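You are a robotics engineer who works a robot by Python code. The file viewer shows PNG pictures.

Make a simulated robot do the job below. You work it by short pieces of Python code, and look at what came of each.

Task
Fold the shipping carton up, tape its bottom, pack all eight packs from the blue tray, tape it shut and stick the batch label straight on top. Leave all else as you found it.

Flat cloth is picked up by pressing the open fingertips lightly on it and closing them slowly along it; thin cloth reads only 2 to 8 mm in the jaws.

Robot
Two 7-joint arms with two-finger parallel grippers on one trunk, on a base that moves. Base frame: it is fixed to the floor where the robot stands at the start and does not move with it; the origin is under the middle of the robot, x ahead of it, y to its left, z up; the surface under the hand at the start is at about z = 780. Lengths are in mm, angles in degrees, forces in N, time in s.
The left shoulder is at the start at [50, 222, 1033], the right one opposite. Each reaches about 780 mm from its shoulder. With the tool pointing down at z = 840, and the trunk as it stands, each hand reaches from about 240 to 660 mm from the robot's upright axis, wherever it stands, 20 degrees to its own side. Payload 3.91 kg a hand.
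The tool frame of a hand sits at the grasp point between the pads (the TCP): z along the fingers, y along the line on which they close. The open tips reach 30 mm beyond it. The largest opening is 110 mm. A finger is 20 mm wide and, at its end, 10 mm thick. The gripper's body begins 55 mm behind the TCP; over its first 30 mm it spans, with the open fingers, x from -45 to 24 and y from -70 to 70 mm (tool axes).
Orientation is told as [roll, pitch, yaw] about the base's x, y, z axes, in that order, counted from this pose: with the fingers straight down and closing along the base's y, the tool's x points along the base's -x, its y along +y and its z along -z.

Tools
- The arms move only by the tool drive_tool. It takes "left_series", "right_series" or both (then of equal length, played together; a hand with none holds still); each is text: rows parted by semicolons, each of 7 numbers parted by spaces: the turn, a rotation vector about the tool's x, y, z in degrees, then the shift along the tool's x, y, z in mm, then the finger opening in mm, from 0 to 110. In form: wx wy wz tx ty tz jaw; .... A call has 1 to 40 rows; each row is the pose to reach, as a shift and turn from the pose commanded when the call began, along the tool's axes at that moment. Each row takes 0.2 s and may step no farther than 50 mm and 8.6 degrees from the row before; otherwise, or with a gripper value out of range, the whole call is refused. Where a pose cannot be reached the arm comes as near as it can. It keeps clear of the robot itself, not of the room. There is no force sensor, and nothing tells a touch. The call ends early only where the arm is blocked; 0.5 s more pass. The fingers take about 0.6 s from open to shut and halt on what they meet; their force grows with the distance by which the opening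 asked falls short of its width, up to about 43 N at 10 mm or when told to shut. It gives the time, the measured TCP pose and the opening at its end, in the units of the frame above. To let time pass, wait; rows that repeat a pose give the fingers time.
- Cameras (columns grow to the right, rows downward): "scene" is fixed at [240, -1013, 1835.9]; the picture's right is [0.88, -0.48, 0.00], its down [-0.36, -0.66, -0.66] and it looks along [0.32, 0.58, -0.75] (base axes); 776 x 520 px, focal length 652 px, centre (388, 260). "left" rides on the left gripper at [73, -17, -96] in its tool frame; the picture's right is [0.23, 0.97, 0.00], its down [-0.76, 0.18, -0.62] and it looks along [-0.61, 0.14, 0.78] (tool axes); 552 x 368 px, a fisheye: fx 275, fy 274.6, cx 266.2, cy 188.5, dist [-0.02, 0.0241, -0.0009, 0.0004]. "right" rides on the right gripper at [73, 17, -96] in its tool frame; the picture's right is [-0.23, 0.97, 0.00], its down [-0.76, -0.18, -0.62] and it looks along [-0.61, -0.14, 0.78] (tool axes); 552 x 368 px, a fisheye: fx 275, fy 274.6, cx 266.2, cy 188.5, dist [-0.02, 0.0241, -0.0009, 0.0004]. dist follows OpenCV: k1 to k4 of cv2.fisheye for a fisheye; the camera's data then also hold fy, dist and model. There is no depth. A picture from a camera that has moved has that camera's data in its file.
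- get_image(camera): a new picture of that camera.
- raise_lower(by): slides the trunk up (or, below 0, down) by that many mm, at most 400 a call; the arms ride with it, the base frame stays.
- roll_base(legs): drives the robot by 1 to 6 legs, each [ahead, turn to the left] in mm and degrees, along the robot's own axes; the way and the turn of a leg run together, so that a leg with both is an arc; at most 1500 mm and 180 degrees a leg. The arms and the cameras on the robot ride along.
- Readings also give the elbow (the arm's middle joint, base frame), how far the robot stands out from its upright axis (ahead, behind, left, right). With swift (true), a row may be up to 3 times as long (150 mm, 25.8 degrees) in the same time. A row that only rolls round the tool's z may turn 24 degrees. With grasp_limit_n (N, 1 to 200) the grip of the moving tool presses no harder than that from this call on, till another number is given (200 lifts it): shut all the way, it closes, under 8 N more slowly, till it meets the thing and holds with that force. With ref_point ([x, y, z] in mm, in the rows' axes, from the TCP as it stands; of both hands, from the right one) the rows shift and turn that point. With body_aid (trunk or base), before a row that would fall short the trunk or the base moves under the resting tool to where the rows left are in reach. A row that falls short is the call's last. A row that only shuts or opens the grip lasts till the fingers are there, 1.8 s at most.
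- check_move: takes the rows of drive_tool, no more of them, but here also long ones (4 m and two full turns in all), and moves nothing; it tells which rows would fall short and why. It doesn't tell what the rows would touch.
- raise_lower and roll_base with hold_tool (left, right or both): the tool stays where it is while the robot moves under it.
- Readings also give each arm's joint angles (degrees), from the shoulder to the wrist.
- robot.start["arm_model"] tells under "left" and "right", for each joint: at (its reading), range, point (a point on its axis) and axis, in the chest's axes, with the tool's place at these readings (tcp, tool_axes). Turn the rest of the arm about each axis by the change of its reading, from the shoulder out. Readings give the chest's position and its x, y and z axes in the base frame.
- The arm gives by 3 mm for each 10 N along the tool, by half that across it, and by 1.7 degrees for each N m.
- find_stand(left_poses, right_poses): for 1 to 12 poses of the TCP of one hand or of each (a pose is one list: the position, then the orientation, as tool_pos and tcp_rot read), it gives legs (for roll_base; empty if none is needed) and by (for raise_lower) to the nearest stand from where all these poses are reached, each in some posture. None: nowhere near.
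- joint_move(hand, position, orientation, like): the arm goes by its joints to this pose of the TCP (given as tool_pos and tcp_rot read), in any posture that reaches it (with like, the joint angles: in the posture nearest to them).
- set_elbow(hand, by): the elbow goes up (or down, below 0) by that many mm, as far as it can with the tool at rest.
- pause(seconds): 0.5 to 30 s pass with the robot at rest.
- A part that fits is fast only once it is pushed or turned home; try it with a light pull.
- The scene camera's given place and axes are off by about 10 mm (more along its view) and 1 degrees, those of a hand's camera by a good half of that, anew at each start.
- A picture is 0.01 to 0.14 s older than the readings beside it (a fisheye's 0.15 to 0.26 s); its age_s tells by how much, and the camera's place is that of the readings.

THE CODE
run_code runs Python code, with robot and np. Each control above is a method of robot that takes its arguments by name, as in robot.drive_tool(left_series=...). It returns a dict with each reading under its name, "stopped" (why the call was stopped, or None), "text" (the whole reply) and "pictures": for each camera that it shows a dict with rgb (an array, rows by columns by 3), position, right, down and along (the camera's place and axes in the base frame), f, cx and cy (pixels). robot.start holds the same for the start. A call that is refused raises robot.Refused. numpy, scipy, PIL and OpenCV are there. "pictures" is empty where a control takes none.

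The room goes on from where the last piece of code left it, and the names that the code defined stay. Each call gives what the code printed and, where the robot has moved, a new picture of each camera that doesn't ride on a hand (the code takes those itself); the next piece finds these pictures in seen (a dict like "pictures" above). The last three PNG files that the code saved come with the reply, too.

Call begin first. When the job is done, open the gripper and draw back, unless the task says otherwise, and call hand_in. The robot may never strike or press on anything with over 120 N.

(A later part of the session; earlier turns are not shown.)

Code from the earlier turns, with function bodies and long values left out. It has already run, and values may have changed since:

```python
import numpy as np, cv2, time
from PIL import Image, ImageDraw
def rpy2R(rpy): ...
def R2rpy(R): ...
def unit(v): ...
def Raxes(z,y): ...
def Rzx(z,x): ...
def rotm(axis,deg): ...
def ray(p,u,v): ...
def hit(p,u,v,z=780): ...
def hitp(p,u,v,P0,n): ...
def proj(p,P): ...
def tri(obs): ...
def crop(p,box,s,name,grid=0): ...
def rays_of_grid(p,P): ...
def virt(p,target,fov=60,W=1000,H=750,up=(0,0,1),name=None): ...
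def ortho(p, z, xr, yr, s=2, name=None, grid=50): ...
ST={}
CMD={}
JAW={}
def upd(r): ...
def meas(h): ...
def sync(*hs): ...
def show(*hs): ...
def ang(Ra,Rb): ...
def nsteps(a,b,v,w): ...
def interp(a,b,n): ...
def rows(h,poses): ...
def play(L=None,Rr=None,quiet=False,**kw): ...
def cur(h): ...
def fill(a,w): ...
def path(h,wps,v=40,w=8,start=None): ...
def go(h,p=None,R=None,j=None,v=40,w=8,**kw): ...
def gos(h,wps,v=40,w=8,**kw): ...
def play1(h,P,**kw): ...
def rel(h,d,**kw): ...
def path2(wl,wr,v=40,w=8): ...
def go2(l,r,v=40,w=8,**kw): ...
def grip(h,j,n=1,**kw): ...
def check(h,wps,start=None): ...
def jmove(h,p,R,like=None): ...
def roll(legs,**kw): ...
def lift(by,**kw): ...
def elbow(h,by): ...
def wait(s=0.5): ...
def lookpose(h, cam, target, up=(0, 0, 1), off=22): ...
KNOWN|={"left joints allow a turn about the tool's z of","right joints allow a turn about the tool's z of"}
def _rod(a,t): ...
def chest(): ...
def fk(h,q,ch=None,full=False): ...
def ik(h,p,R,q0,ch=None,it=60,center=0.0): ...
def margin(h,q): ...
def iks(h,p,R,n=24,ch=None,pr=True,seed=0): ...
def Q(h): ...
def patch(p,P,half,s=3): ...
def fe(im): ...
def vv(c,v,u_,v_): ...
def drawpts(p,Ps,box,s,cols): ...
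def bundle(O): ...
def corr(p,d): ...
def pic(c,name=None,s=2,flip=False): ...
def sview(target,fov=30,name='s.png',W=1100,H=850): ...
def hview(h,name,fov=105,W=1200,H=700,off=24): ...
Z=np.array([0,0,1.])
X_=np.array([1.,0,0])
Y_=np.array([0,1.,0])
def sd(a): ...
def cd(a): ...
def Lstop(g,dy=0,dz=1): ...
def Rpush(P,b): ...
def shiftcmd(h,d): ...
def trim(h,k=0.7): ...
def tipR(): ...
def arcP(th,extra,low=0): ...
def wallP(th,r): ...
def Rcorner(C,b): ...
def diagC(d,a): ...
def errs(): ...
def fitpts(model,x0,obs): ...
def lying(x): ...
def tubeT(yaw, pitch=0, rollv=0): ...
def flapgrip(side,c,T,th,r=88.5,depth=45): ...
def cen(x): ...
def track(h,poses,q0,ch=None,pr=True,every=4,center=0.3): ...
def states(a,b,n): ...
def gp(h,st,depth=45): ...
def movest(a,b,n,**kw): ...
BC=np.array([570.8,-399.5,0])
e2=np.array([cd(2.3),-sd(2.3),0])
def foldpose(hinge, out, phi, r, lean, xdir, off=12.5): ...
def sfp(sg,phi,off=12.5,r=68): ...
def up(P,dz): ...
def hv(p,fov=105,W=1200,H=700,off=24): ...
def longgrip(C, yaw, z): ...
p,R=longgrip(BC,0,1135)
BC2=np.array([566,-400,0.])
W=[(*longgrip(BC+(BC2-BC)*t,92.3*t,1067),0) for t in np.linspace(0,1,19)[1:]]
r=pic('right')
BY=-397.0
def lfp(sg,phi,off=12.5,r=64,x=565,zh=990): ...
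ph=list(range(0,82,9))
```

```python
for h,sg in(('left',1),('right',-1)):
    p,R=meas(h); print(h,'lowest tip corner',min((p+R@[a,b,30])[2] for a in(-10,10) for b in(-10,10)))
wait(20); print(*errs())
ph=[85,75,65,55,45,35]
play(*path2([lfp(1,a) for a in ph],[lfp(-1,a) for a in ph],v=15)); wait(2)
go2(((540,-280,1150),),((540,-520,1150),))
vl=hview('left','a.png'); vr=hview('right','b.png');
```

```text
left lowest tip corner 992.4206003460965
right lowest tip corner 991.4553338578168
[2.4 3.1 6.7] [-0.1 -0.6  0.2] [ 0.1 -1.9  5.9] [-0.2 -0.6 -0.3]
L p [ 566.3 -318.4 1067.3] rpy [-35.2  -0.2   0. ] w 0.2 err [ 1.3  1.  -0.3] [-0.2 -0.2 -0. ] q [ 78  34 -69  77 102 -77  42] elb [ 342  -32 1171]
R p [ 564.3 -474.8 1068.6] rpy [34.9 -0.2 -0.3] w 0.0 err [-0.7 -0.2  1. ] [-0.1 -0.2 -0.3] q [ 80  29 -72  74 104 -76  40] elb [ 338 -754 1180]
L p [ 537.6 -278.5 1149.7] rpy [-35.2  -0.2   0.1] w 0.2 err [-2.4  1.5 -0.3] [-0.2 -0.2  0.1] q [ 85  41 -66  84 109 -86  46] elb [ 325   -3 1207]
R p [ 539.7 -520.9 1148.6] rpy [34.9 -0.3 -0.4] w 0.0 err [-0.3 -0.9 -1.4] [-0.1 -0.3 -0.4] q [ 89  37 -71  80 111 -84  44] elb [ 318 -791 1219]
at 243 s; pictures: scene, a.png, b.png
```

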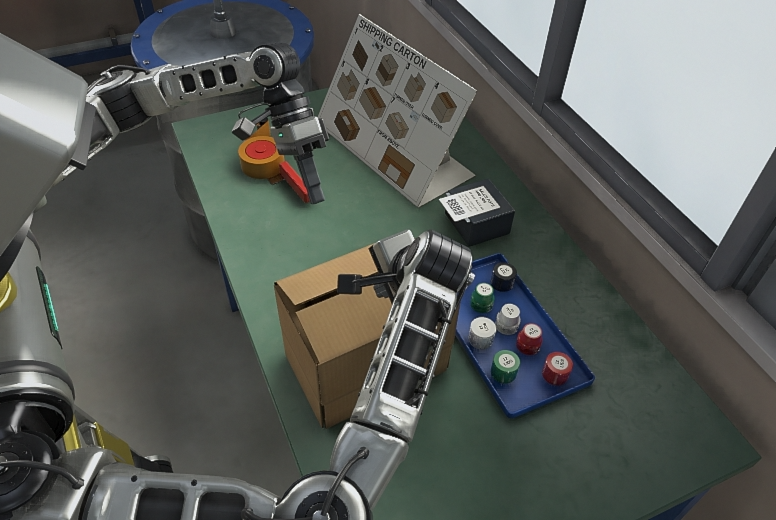

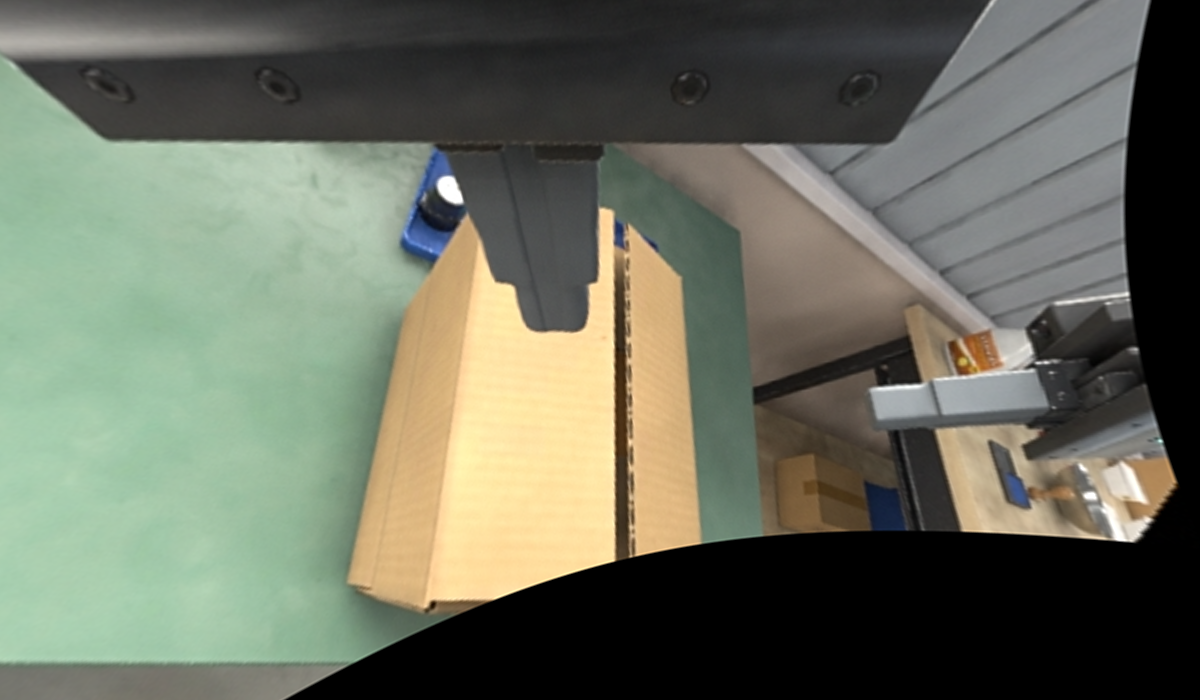

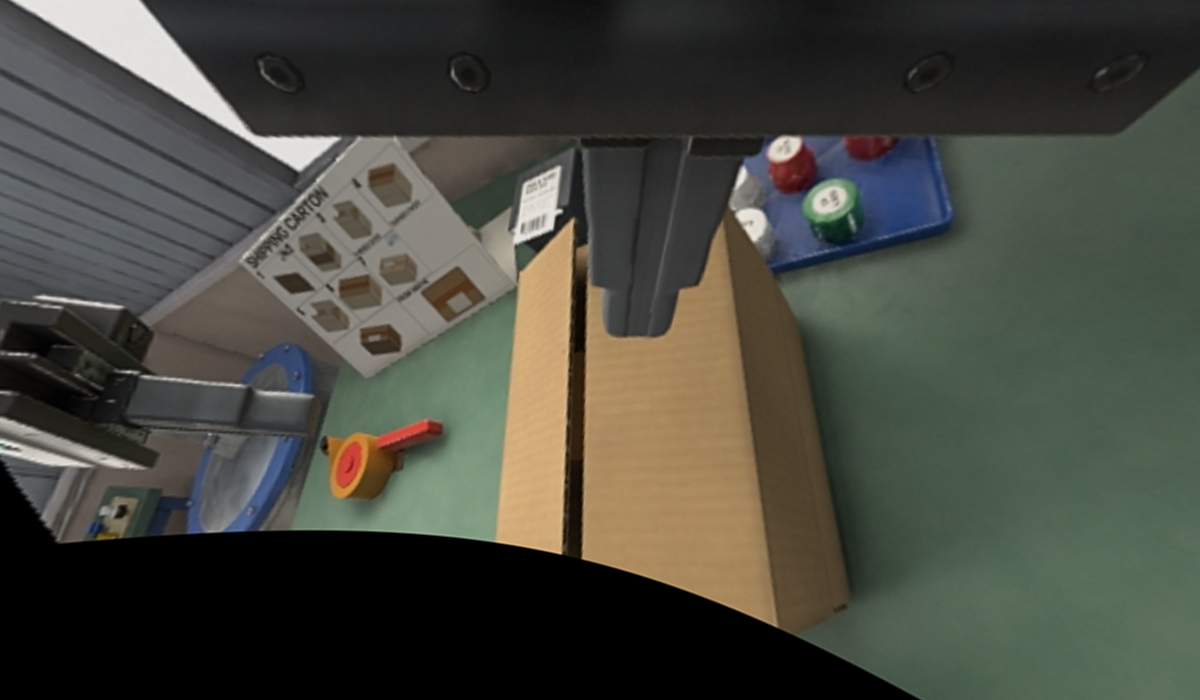

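```python
print('flap tips',tri([(vl,613,210),(vr,574,221)]))
def rollk(legs,**kw):
    # roll, keeping the tracked command's offset to the readings
    off={h:(meas(h)[1].T@(CMD[h][0]-meas(h)[0]),meas(h)[1].T@CMD[h][1]) for h in CMD}
    r=robot.roll_base(legs=legs,**kw); upd(r)
    for h in CMD: p,R=meas(h); CMD[h]=(p+R@off[h][0],R@off[h][1])
    print(r['stopped'],ST['robot x, y, heading'],ST['stands out'],[l for l in r['text'].split('\n') if l.split(':')[0] not in KNOWN])
def liftk(by,**kw):
    off={h:(meas(h)[1].T@(CMD[h][0]-meas(h)[0]),meas(h)[1].T@CMD[h][1]) for h in CMD}
    r=robot.raise_lower(by=by,**kw); upd(r)
    for h in CMD: p,R=meas(h); CMD[h]=(p+R@off[h][0],R@off[h][1])
    print(r['stopped'],ST['chest position'],ST['trunk travel left (down, up)'],[l for l in r['text'].split('\n') if l.split(':')[0] not in KNOWN])
def goto(x,y,hd,back=0):
    x0,y0,h0=ST['robot x, y, heading']; legs=[]
    if back: legs.append([-back,0]); x0-=back*cd(h0); y0-=back*sd(h0)
    d=np.hypot(x-x0,y-y0); a=np.degrees(np.arctan2(y-y0,x-x0)); w=lambda t:(t+180)%360-180
    if abs(w(a-h0))+abs(w(hd-a))>abs(w(a+180-h0))+abs(w(hd-a-180)): a+=180; d=-d
    legs+=[[0,w(a-h0)],[d,0],[0,w(hd-a)]]
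    legs=[[float(a),float(b)] for a,b in legs if abs(a)>1 or abs(b)>0.4]; print(np.round(legs)); rollk(legs)
go2(((400,-220,1170),(-25,-10,0),30),((400,-580,1170),(25,-10,0),70),quiet=True)
goto(110,50,0)
show()
```

```text
flap tips (array([ 697.9, -395.3, 1024.7]), array([2.5, 2.5]))
[[  0.  81.]
 [457.   0.]
 [  0. -79.]]
None [110.1, 56.2, -0.4] [412.0, 293.0, 556.0, 545.0] []
L p [ 478.3  245.3 1170.1] rpy [-25.1 -10.    1.1] w 30.8 err [2.6 1.1 0.7] [-0.2 -0.2  0.2] q [ 88  66 -61 123 108 -86  60] elb [ 301  544 1222]
R p [ 485.5 -115.1 1169.2] rpy [ 25. -10.   1.] w 70.0 err [-1.   2.1 -0.6] [-0.2  0.1 -0.2] q [ 91  62 -66 122 108 -85  59] elb [ 313 -423 1230]
at 254 s; pictures: scene
```

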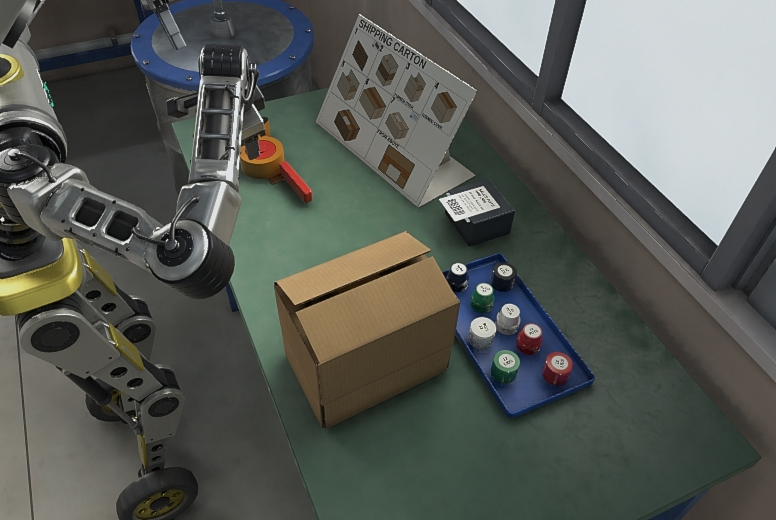

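```python
go('left',(430,330,1170),quiet=True)
liftk(-150)
go('right',(610,100,940),(10,0,10),110); wait(.5); g1=pic('right')
go('right',(640,130,930),(10,0,75),110); wait(.5); g2=pic('right')
go('right',(650,260,930),(15,0,75),110); wait(.5); g3=pic('right')
for g,n,yr in((g1,'a.png',(20,300)),(g2,'b.png',(20,300)),(g3,'c.png',(110,390))): ortho(g,822,(560,720),yr,5,n,20)
```

```text
None [109.8, 58.8, 1068.5] [-310.0, 173.0] []
R p [611.8 102.3 936. ] rpy [9.7 0.1 9.6] w 109.9 err [ 1.8  2.3 -4. ] [-0.3  0.  -0.4] q [ 93   4 -83  64  96 -90  51] elb [ 459 -168 1083]
R p [639.  128.9 926.8] rpy [ 9.9  0.3 73. ] w 109.9 err [-1.  -1.1 -3.2] [-0.3 -0.  -2. ] q [  94  -24  -82   12   92 -101  -37] elb [ 427  -27 1091]
NOTE ['right hand out of reach, approached as far as the arm can: row 1 (row 1: joint 2 at its end (1 is at the shoulder); short by 31.0 mm and 1.0 degrees)']
R p [638.4 130.3 926.6] rpy [ 9.8  0.3 72.9] w 109.9 err [ -11.6 -129.7   -3.4] [-1.7 -4.9 -2.1] q [  94  -24  -82   13   92 -101  -36] elb [ 425  -30 1092]
at 264 s; pictures: scene, a.png, b.png, c.png
```

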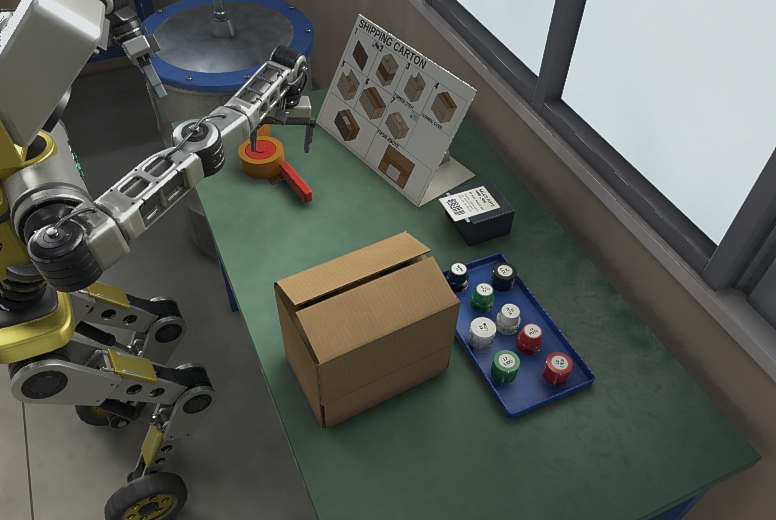

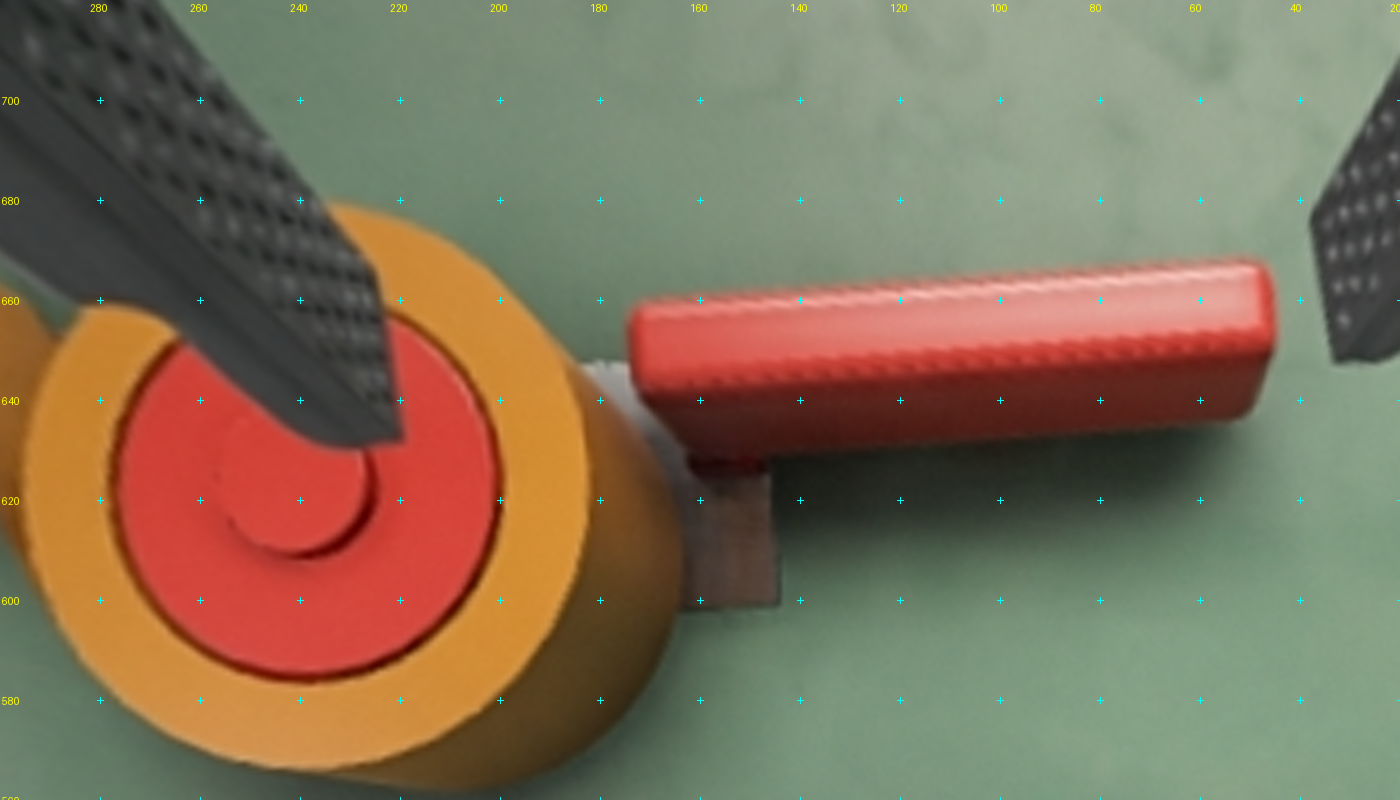

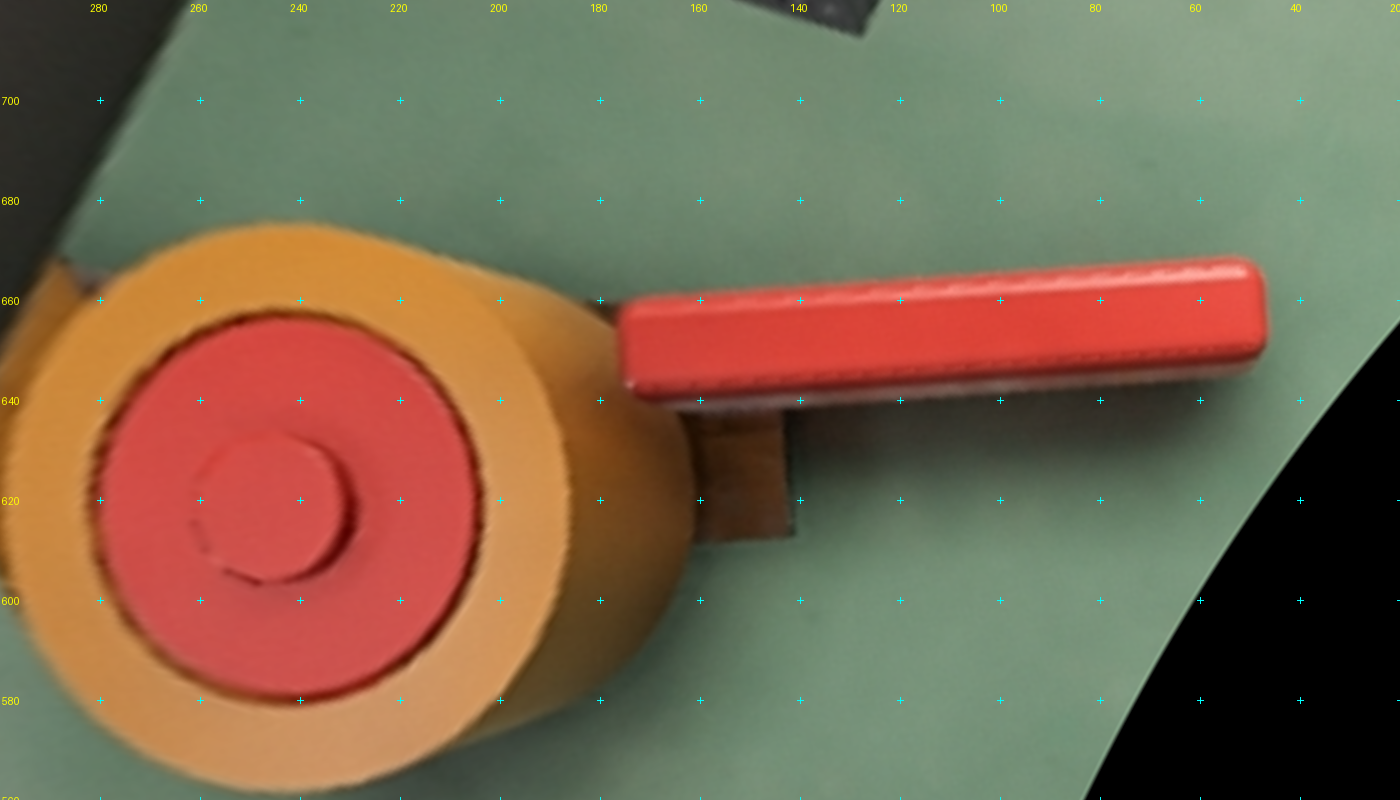

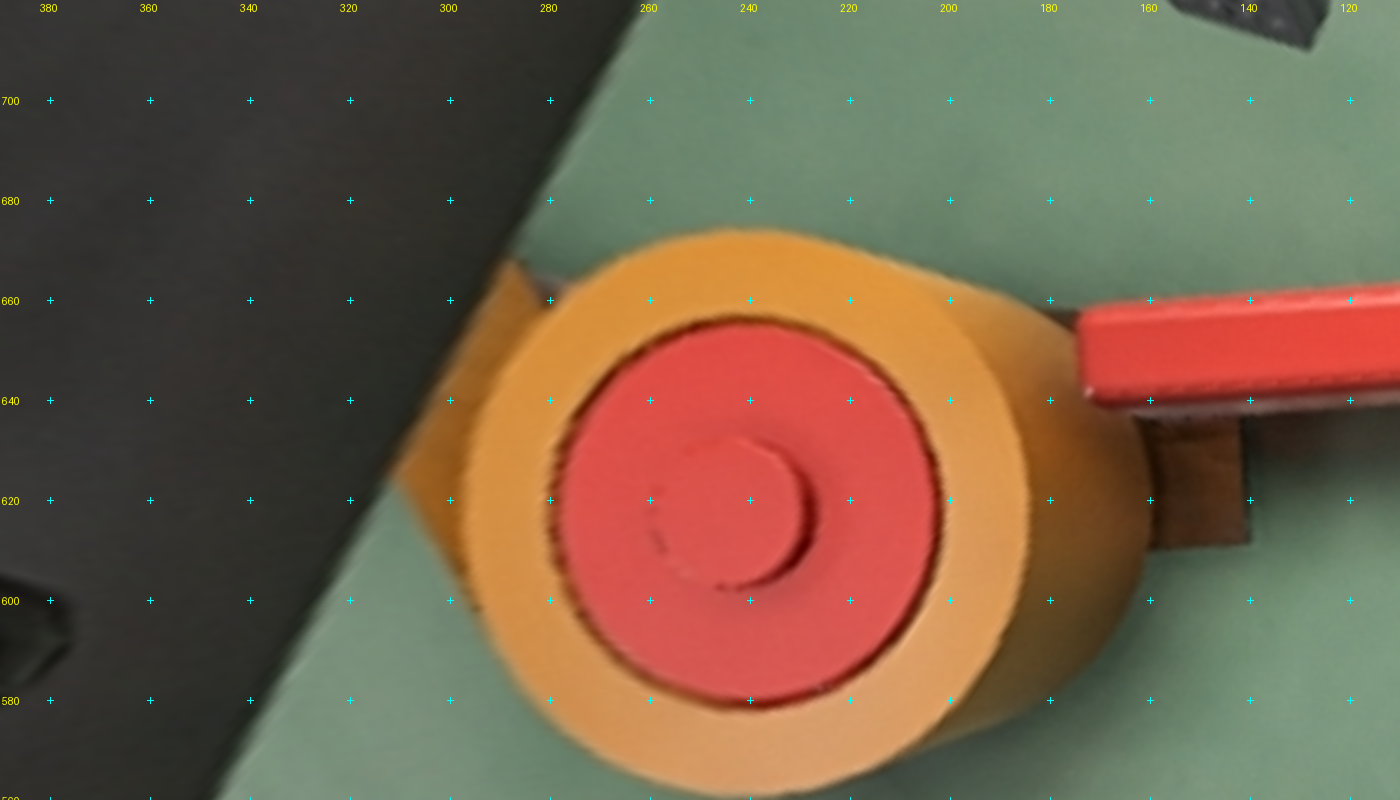

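```python
trim('right',1)
go('right',(560,20,960),(15,0,40),60,quiet=True)
hd=unit([8.2,-128,0]); md=np.cross(Z,hd)
G0=np.c_[unit(hd+md),Z,unit(hd-md)]; Gp0=np.array([673.9,340.9,807.])
def gungrip(var,psi=35):
    z=-Z*cd(psi)-hd*sd(psi); x=var*(hd*cd(psi)-Z*sd(psi))
    return np.array([652.3,142,813.]),Rzx(z,x)
def setgun(var):
    global GT
    p,R=gungrip(var); GT=(G0.T@(p-Gp0),G0.T@R)
def gunR(al=0,yaw=0): return rotm(Z,yaw)@np.c_[-X_,-Y_,Z]@rotm(Y_,al)
def gunpose(P,al=0,yaw=0):
    G=gunR(al,yaw); return np.array(P,float)+G@GT[0],G@GT[1],0
def mkch(x,y,z,h): return np.array([x,y,z],float),rotm(Z,h)
for var in(1,-1):
    setgun(var); print('VAR',var,GT[0],R2rpy(gungrip(var)[1]),R2rpy(gunpose((0,0,0))[1]))
    iks('right',*gungrip(var))
    print(' work'); iks('right',*gunpose((570,-397,1005))[:2],ch=mkch(0,-330,1200,0))
```

```text
VAR 1 [115.1   6.  163.6] [  0.  -35.   93.7] [ 60.2  35.4 -44.7]
[ 80   3 -93  51 -67  58 124] m 26 elb [ 453 -164 1016]
[ 69   1 -68  51  88 -70 -54] m 24 elb [ 441 -155  970]
 work
[ 48  37 -26 119  79 -68 123] m 25 elb [ 243 -723 1050]
[ 58  48 -41 119 -94  54 -55] m 25 elb [ 235 -765 1102]
[ 88  59 -79 119  99 -33 124] m 25 elb [ 221 -796 1199]
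[ 96  59 -87 119 -77  29 -58] m 25 elb [ 218 -798 1218]
[ 126   55 -123  119  -47   14  -80] m 24 elb [ 207 -785 1299]
[ -47  129   48  119  -22   10 -102] m 18 elb [ 204 -775 1324]
[-55 125  58 119 130 -14 103] m 11 elb [ 208 -787 1296]
[ -33  142   27  119 -122  -17    6] m 5 elb [ 196 -729 1391]
[ 143   44 -146  119 -141  -12   22] m 1 elb [ 199 -749 1368]
VAR -1 [115.1   6.  163.6] [  0.   35.  -86.3] [-60.2 -35.4 135.3]
[ 74   3 -79  51 -81  64 -54] m 26 elb [ 447 -162  990]
[ 71   2 -73  51  93 -67 126] m 25 elb [ 444 -158  979]
[ 100   -8 -146   51    3   45  -83] m 1 elb [ 452 -112 1108]
 work
[ 68  54 -54 119  91 -46 -54] m 25 elb [ 230 -782 1139]
[ 59  49 -42 119 -93  54 125] m 25 elb [ 235 -767 1106]
[ 99  59 -92 119 -76  27 122] m 25 elb [ 217 -798 1227]
[-43 131  42 119   3  10  55] m 16 elb [ 202 -766 1342]
[-57 125  60 119 128 -15 -75] m 9 elb [ 208 -788 1292]
[ 141   45 -144  119 -152  -11 -148] m 3 elb [ 200 -755 1359]
at 266 s; pictures: scene
```

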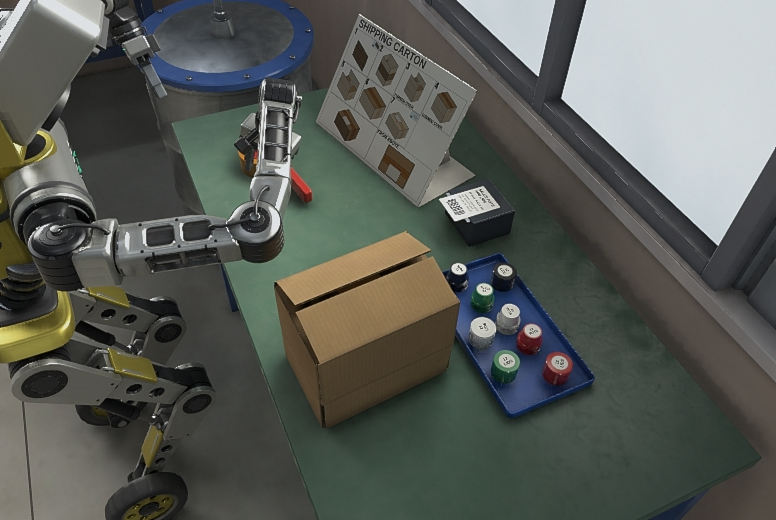

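```python
def stroke(zt):
    K=[(714,zt-45,-30),(714,zt-45,0),(714,zt+12,0),(428,zt+12,0),(428,zt-45,20),(428,zt-45,-50)]
    out=[]
    for a,b in zip(K[:-1],K[1:]): out+=[gunpose((x,-397,z),al) for x,z,al in states(a,b,7)]
    return [gunpose((K[0][0],-397,K[0][1]),K[0][2])]+out
def holdpose(x,y,z,az=-55,el=35,jaw=50):
    zz=np.array([cd(el)*cd(az),cd(el)*sd(az),-sd(el)]); R=Rzx(zz,Z)   # camera on top
    return np.array([x,y,z])-R@[-10,0,30],R,jaw
setgun(1)
for x in(-20,40,100):
  for y in(-400,-320,-240):
    for z in(1120,1230):
        ch=mkch(x,y,z,0); P=stroke(993)
        q,e=ik('right',*P[0][:2],[70,30,-60,70,-90,50,-60],ch,center=1)
        out,w,m=track('right',P,q,ch,pr=False)
        ql,el=ik('left',*holdpose(500,-397,993)[:2],[70,40,-60,90,-90,50,-60],ch,center=1)
        print(x,y,z,'err %.0f m %.0f q6min %.0f'%(max(w,e),m,np.abs(out[:,5]).min()),out.min(0).astype(int),out.max(0).astype(int),'L %.0f'%el,ql.astype(int))
```

```text
-20 -400 1120 err 87 m 1 q6min 40 [  60   -4  -71    3 -128   40  -95] [100  50 -52 143 -61  79  -7] L 0 [  78   39  -74  107 -108   46   15]
-20 -400 1230 err 432 m 1 q6min 71 [  58  -11 -105    3  -89   70 -171] [ 96  -4  -3   3  -7 109 -78] L 0 [  58   37  -69  104 -121   40    9]
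-20 -320 1120 err 468 m 1 q6min 82 [  84   -1 -124    3  -65   81 -157] [117   4 -57   3   0 114 -73] L 0 [  83   26  -80  101 -116   46   27]
-20 -320 1230 err 431 m 1 q6min 78 [  57    1 -117    3  -87   77 -171] [ 93   7 -19   3   0 114 -83] L 0 [  62   24  -75   97 -131   42   21]
-20 -240 1120 err 73 m 1 q6min 27 [  67    9  -84    3  -66   27 -143] [101 103 -45 143 -21  91 -48] L 0 [  88   11  -87   90 -119   43   35]
-20 -240 1230 err 410 m 1 q6min 83 [  57    9 -125    3  -65   83 -171] [ 92  19 -53   3  11 114 -90] L 0 [  69   11  -84   87 -135   40   32]
40 -400 1120 err 529 m 1 q6min 82 [  99  -22 -128    3 -125   82 -123] [128  -4   3   3   0 114 -65] L 0 [  74   43  -70  121 -117   51   26]
40 -400 1230 err 108 m 1 q6min 23 [ -23    4  -75   23 -143   22  -98] [ 88  50 -30 143 -59  77 -15] L 0 [  46   39  -60  118 -131   49   14]
40 -320 1120 err 151 m 1 q6min 45 [   4    7  -68   13  -81   45 -100] [100  70  -1 143 -57  85 -25] L 0 [  80   28  -78  115 -125   53   38]
40 -320 1230 err 110 m 1 q6min 22 [ -40   14  -68   27  -98   21 -144] [ 87  76  -3 143 -57  76 -35] L 0 [  54   26  -70  111 -141   51   26]
40 -240 1120 err 501 m 1 q6min 95 [  77    9 -132    3  -59   94 -168] [118  18 -61   3  15 114 -78] L 0 [  88   13  -86  104 -129   50   48]
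40 -240 1230 err 74 m 1 q6min 29 [  56   16 -146   14  -65   29 -171] [110 122 -52 143 -14  86 -57] L 0 [  64   13  -82  101 -146   49   40]
100 -400 1120 err 182 m 1 q6min 37 [  87  -19  -75   54 -104   37  -62] [150  49 -53 143 -59  91  67] L 0 [  70   45  -67  134 -123   58   35]
100 -400 1230 err 165 m 1 q6min 5 [ -44   21  -76   62 -149    5 -124] [ 81  49 -29 143 -65  81 -13] L 0 [  33   38  -52  130 -140   57   16]
100 -320 1120 err 207 m 1 q6min 41 [  -8   26  -71   56  -77   41 -106] [ 98  70  18 143 -54  79 -16] L 0 [  80   29  -78  127 -132   60   49]
100 -320 1230 err 161 m 1 q6min 33 [ -62   -1  -68   63  -95   32 -168] [ 81  74  11 143 -53  76 -27] L 0 [  46   26  -69  123 -150   60   31]
100 -240 1120 err 144 m 1 q6min 46 [  76   35 -111   52  -60   46 -152] [103 135 -43 143 -15  80 -35] L 0 [  89   13  -88  116 -135   57   60]
100 -240 1230 err 114 m 1 q6min 28 [  56   38 -146   59  -64   28 -171] [109 146 -53 143 -15  72 -53] L 0 [  62   13  -85  112 -154   57   50]
at 266 s; pictures: none, as the robot has not moved
```

```python
setgun(-1); pg,Rg=gungrip(-1)
jmove('right',pg-Rg[:,2]*60+Z*80,Rg,like=[80,5,-73,60,93,-75,126])
go('right',pg-Rg[:,2]*60,Rg,56); trim('right')
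go('right',pg-Rg[:,2]*45,Rg,56)
g=pic('right'); ortho(g,822,(600,710),(20,220),6,'a.png',20);
```

```text
R p [655.  106.7 941.9] rpy [ -0.1  35.1 -86.4] w 59.9 err [0. 0. 0.] [0. 0. 0.] q [ 82   8 -68  59  97 -80 134] elb [ 454 -188 1036]
R p [653.5 107.7 864.2] rpy [  0.   35.1 -86.3] w 56.1 err [-1.   0.   2.1] [0.1 0.  0. ] q [ 74   9 -69  59  93 -74 129] elb [ 444 -193  992]
R p [654.8 116.7 849.7] rpy [  0.   35.1 -86.2] w 56.1 err [ 0.8  0.5 -0.2] [0.1 0.  0.1] q [ 73   7 -70  57  93 -72 128] elb [ 446 -181  984]
at 270 s; pictures: scene, a.png
```

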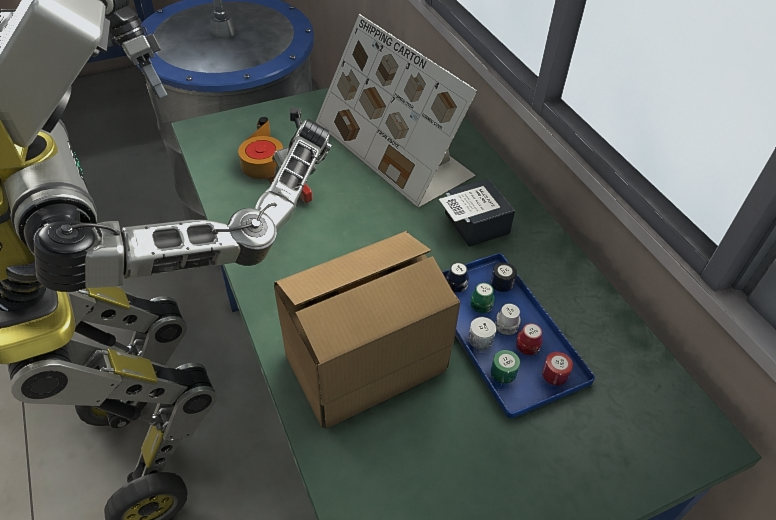

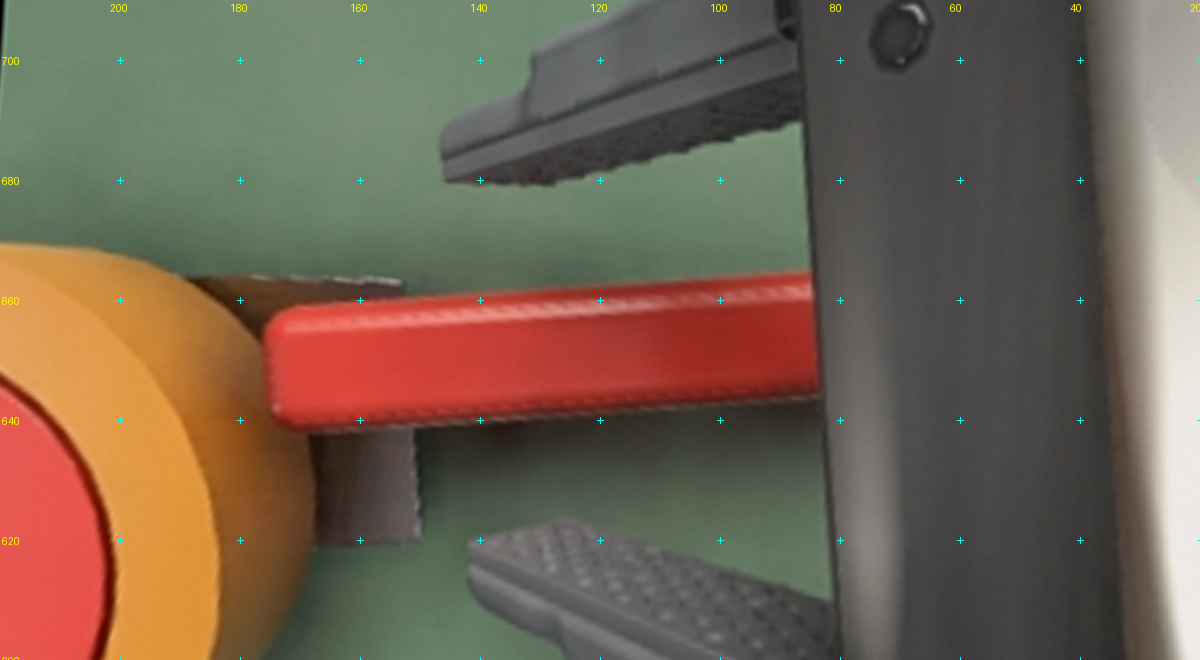

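```python
go('right',pg+[-1,0,0.5],Rg,50,v=12)
grip('right',0); wait(.5); show('right')
GRIP_POSE=(CMD['right'][0].copy(),CMD['right'][1].copy()); GRIP_MEAS=meas('right'); GRIP_STAND=(list(ST['robot x, y, heading']),list(ST['chest position']),Q('right'))
ga=pic('right')
rel('right',(0,0,40),v=10); wait(.5)
gb=pic('right')
Image.fromarray(np.vstack([ga['rgb'][:230],gb['rgb'][:230]])).resize((1380,1150),Image.BICUBIC).save('a.png')
```

```text
R p [652.6 143.1 812.5] rpy [  0.1  35.  -86.1] w 49.6 err [ 1.3  1.1 -1. ] [ 0.  -0.1  0.2] q [ 70   2 -71  50  90 -69 126] elb [ 441 -156  973]
R p [652.2 143.1 812.5] rpy [ -0.1  34.9 -86.2] w 21.9 err [ 0.9  1.1 -1. ] [-0.1  0.1  0.2] q [ 70   2 -71  50  91 -69 126] elb [ 444 -155  973]
R p [652.1 143.1 812.5] rpy [ -0.1  35.  -86.1] w 22.0 err [ 0.8  1.1 -1. ] [-0.   0.1  0.3] q [ 70   2 -71  50  91 -69 126] elb [ 444 -155  973]
R p [652.7 141.7 852.2] rpy [  0.4  34.7 -86. ] w 22.0 err [ 1.4 -0.3 -1.3] [-0.3 -0.3  0.1] q [ 73   3 -69  54  91 -72 130] elb [ 450 -162  992]
at 275 s; pictures: scene, a.png
```

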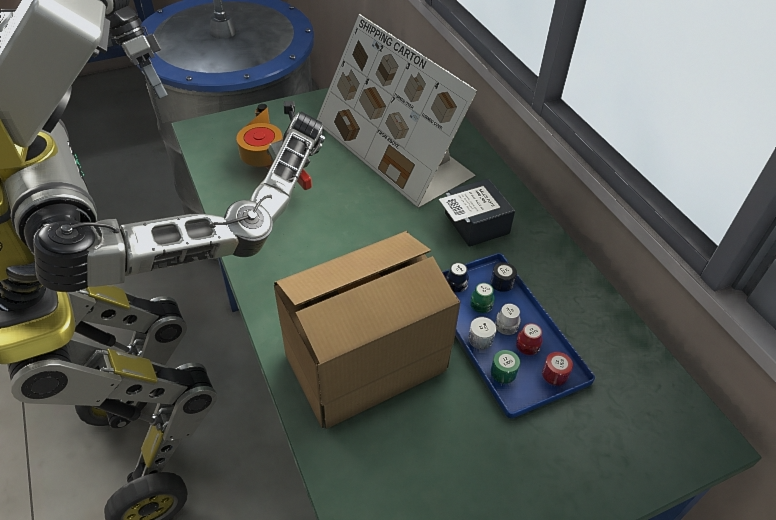

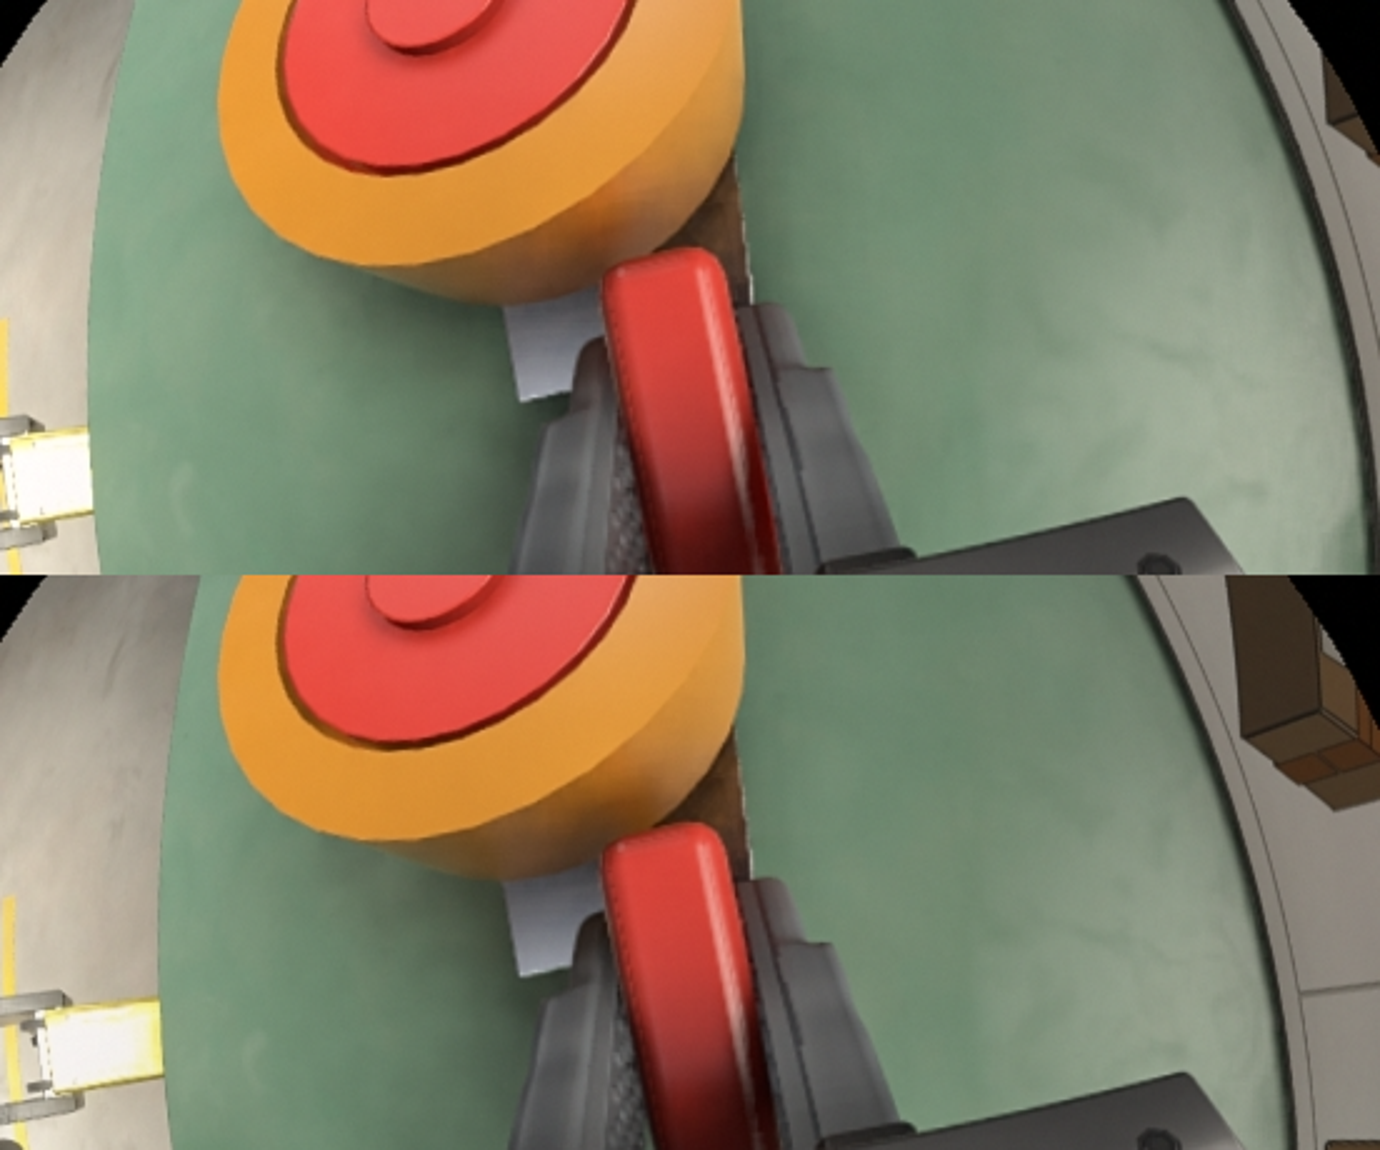

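```python
GT=(G0.T@(GRIP_MEAS[0]-Gp0),G0.T@GRIP_MEAS[1]); print(GT[0])
gos('right',[((640,110,930),),((590,0,1080),)],v=30)
Pw=gunpose((600,-130,1000))
P=path('right',[Pw],v=30,w=6); print(len(P))
out,w,m=track('right',P,Q('right'),every=4)
def gunframe(pR=None):
    p,R=pR or meas('right'); G=R@GT[1].T; return p-G@GT[0],G
print([gunframe(x[:2])[0].astype(int).tolist() for x in P[::4]])
check('right',[x[:2] for x in P[1::2]]+[Pw[:2]]);
```

```text
[114.3   5.5 162.9]
R p [ 590.2    1.4 1077.4] rpy [  0.4  34.8 -86. ] w 22.0 err [ 0.2  1.4 -2.6] [-0.2 -0.3  0.1] q [ 89  27 -56  82 106 -95 146] elb [ 434 -286 1079]
26
  right worst err 314.8 min margin 1 max step [38  5 35  7  7 11  3] min|q6| 0
     0 [ 93  30 -62  82 113 -91 150]
     4 [103  40 -78  86 132 -79 164]
     8 [ 123   48 -107   92  155  -66  171]
     12 [ 127   56 -115   98  163  -60  171]
     16 [ 118   70 -110  108  163  -50  171]
     20 [ 47  83 -45 125 163 -29 171]
     24 [ -4  64  -5 143 163   4 171]
     25 [ -1  59  -9 143 163   8 171]
[[622, 190, 1080], [658, 152, 1096], [686, 101, 1095], [698, 42, 1080], [691, -18, 1056], [662, -74, 1029], [614, -120, 1004]]
right hand would fall short: row 6, 7, 8, 9, 10, 11, 12, 13, 14 (row 6: joint 5, 7 at its end (1 is at the shoulder); short by 11.0 mm and 9.0 degrees; another posture of the arm reaches the last pose; with body_aid the robot looks for a place from which the rows are in reach)
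at 277 s; pictures: scene
```

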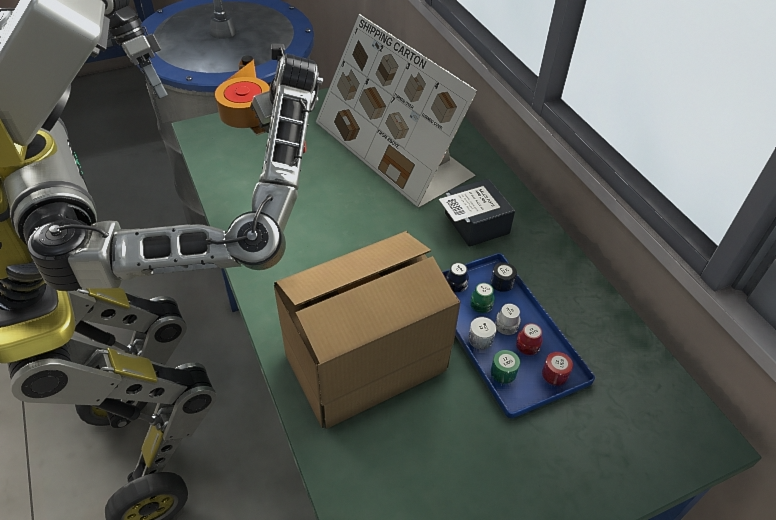

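```python
Pw=gunpose((690,-30,1000))
qs=iks('right',*Pw[:2])
qg,e=ik('right',*Pw[:2],[85,45,-55,110,100,-55,-40]); print(qg,e)
def jpath(h,qg,Pend,n):
    q0=Q(h); P=[(*fk(h,q0+(qg-q0)*t),JAW[h]) for t in np.arange(1,n+1)/n]; P[-1]=(Pend[0],Pend[1],JAW[h]); return P
P=jpath('right',qg,Pw,32)
for x in P[::3]: print(x[0].astype(int),gunframe(x[:2])[0].astype(int))
print(max(ang(a[1],b[1]) for a,b in zip(P[:-1],P[1:])))
check('right',[x[:2] for x in P[:22]]);
```

```text
[ 84  48 -48 108 102 -61 -54] m 36 elb [ 368 -379 1063]
[ 84  48 -48 108 -78  61 126] m 36 elb [ 368 -379 1063]
[109  56 -80 108 -61  45 119] m 36 elb [ 331 -402 1134]
[-49 125  72 108 137 -35 -74] m 17 elb [ 304 -399 1188]
[-32 131  49 108 -15  28  84] m 16 elb [ 279 -380 1241]
[ 86.4  49.6 -51.  107.6 103.6 -59.  -54.3] 0.06365568342557557
[ 591    0 1080] [ 597  198 1078]
[ 593   -3 1086] [ 551  191 1089]
[ 594   -6 1093] [ 509  173 1084]
[ 594   -9 1101] [ 478  147 1066]
[ 594  -13 1109] [ 461  116 1038]
[ 594  -16 1117] [ 463   84 1006]
[ 592  -20 1125] [483  52 975]
[ 589  -23 1134] [520  24 954]
[ 586  -27 1142] [568   0 946]
[ 582  -30 1151] [622 -17 956]
[ 577  -34 1160] [674 -27 986]
6.77029176136471
every row is in reach
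at 277 s; pictures: scene
```

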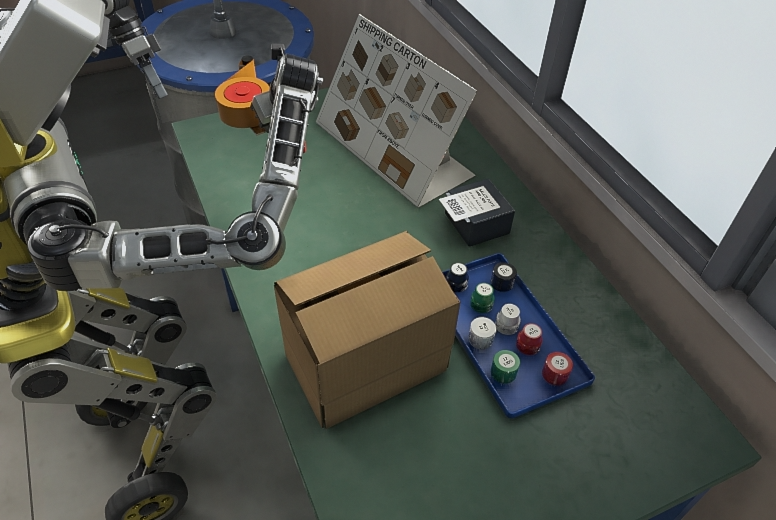

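```python
GUNPATH=[cur('right')]+P
play1('right',P)
print(gunframe())
p,R=lookpose('left',(640,190,1060),(670,-30,1040),up=(0,0,-1),off=20)
print(p,R2rpy(R)); iks('left',p,R)
p,R,_=holdpose(500,-397+450,993+40); print(p); iks('left',p,R);
```

```text
R p [ 576.4  -34.3 1161.4] rpy [-60.5 -35.2 135.3] w 22.0 err [ 0.7  1.2 -1.5] [-0.  -0.  -0.1] q [ 74  39 -31 108  92 -73 -52] elb [ 392 -346 1021]
(array([690.8, -29. , 998.6]), array([[-1., -0., -0.],
       [ 0., -1.,  0.],
       [-0., -0.,  1.]]))
[ 638.2   77.2 1014. ] [180.   75.1 -82.2]
[ 55  33 -56  84 -17  42 -94] m 56 elb [383 429 933]
[  83   38 -100   84   35   46 -128] m 44 elb [ 408  449 1038]
[ 41  19 -27  84 -54  54 -72] m 42 elb [364 367 867]
[ 38   9 -15  84 112 -63 114] m 32 elb [358 324 848]
[  93   36 -115   84 -131  -51   44] m 32 elb [ 416  439 1074]
[ 489.2   68.4 1058.4]
[ 107   46  -84  133   75  -51 -135] m 11 elb [ 374  482 1136]
[  92   44  -69  133 -107   61   42] m 11 elb [ 391  473 1086]
[ -36  141   57  133   77  -23 -124] m 6 elb [ 315  457 1258]
at 285 s; pictures: scene
```

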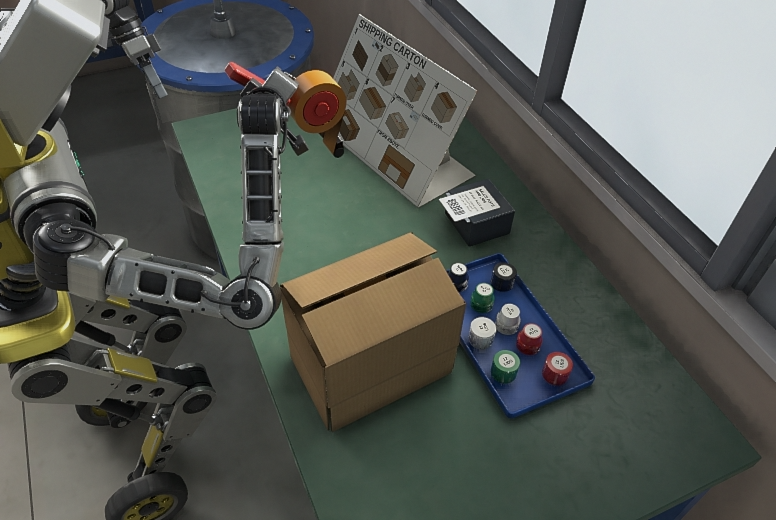

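```python
liftk(160)
show()
gp_,G=gunframe()
p,R=lookpose('left',gp_+[-60,230,70],gp_+[-10,0,30],up=(0,0,-1),off=20)
jmove('left',p+[-60,60,0],R,like=[70,40,-75,90,-100,-50,44])
go('left',p,R,110); wait(.5)
lg1=pic('left'); v=virt(lg1,gp_+[-20,0,50],60,1100,1000,name='a.png')
```

```text
None [111.2, 57.8, 1226.4] [-470.0, 12.0] []
L p [ 433.2  329.6 1178.1] rpy [-25.2 -10.1   1.3] w 30.8 err [ 0.6 -1.3 -0.3] [-0.3 -0.4  0.1] q [ 94  88 -66 127 119 -87  44] elb [ 192  576 1238]
R p [ 575.8  -33.4 1321.4] rpy [-60.2 -35.3 135.2] w 22.0 err [ 0.7  1.2 -1.5] [-0.  -0.  -0.1] q [ 74  39 -32 107  93 -73 -52] elb [ 393 -348 1180]
Traceback (most recent call last):
  File "code60", line 6, in <module>
    jmove('left',p+[-60,60,0],R,like=[70,40,-75,90,-100,-50,44])
    ~~~~~^^^^^^^^^^^^^^^^^^^^^^^^^^^^^^^^^^^^^^^^^^^^^^^^^^^^^^^
Refused: it found no way there; nothing moved
at 288 s; pictures: scene
```

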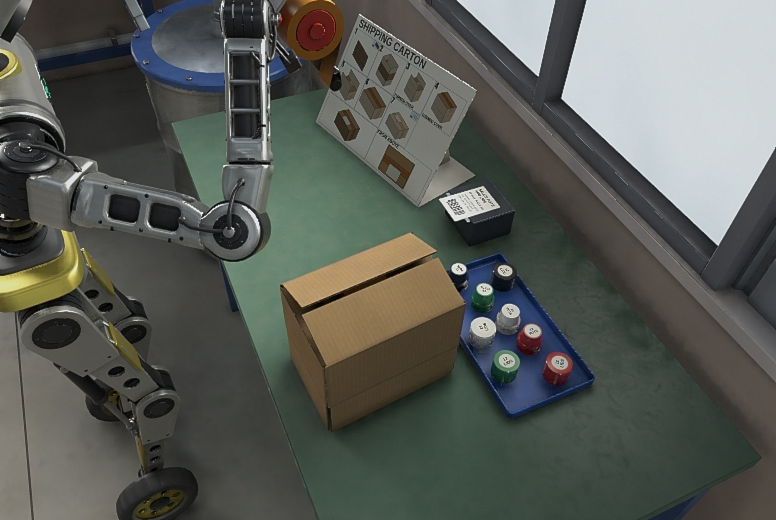

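```python
p,R,_=holdpose(600,200,1200,az=-60,el=25)
jmove('left',p,R,like=[85,44,-69,110,-100,50,30])
p,R=lookpose('left',gp_+[-50,230,70],gp_+[-10,0,40],up=(0,0,-1),off=20)
go('left',p,R,110); wait(.5)
lg1=pic('left'); v=virt(lg1,gp_+[-20,0,50],60,1100,1000,name='a.png')
```

```text
L p [ 589.7  218.9 1222.9] rpy [  0.5  65.  120.5] w 30.8 err [0. 0. 0.] [0. 0. 0.] q [ 91  69 -75 112 -62  42 -23] elb [ 292  551 1228]
L p [ 639.2   91.2 1175.9] rpy [-178.7   77.1  -79.2] w 110.0 err [-2.3  0.5 -2. ] [-0.2 -0.3 -0.3] q [ 52  34 -47  87 -30  42 -82] elb [ 375  431 1069]
at 294 s; pictures: scene, a.png
```

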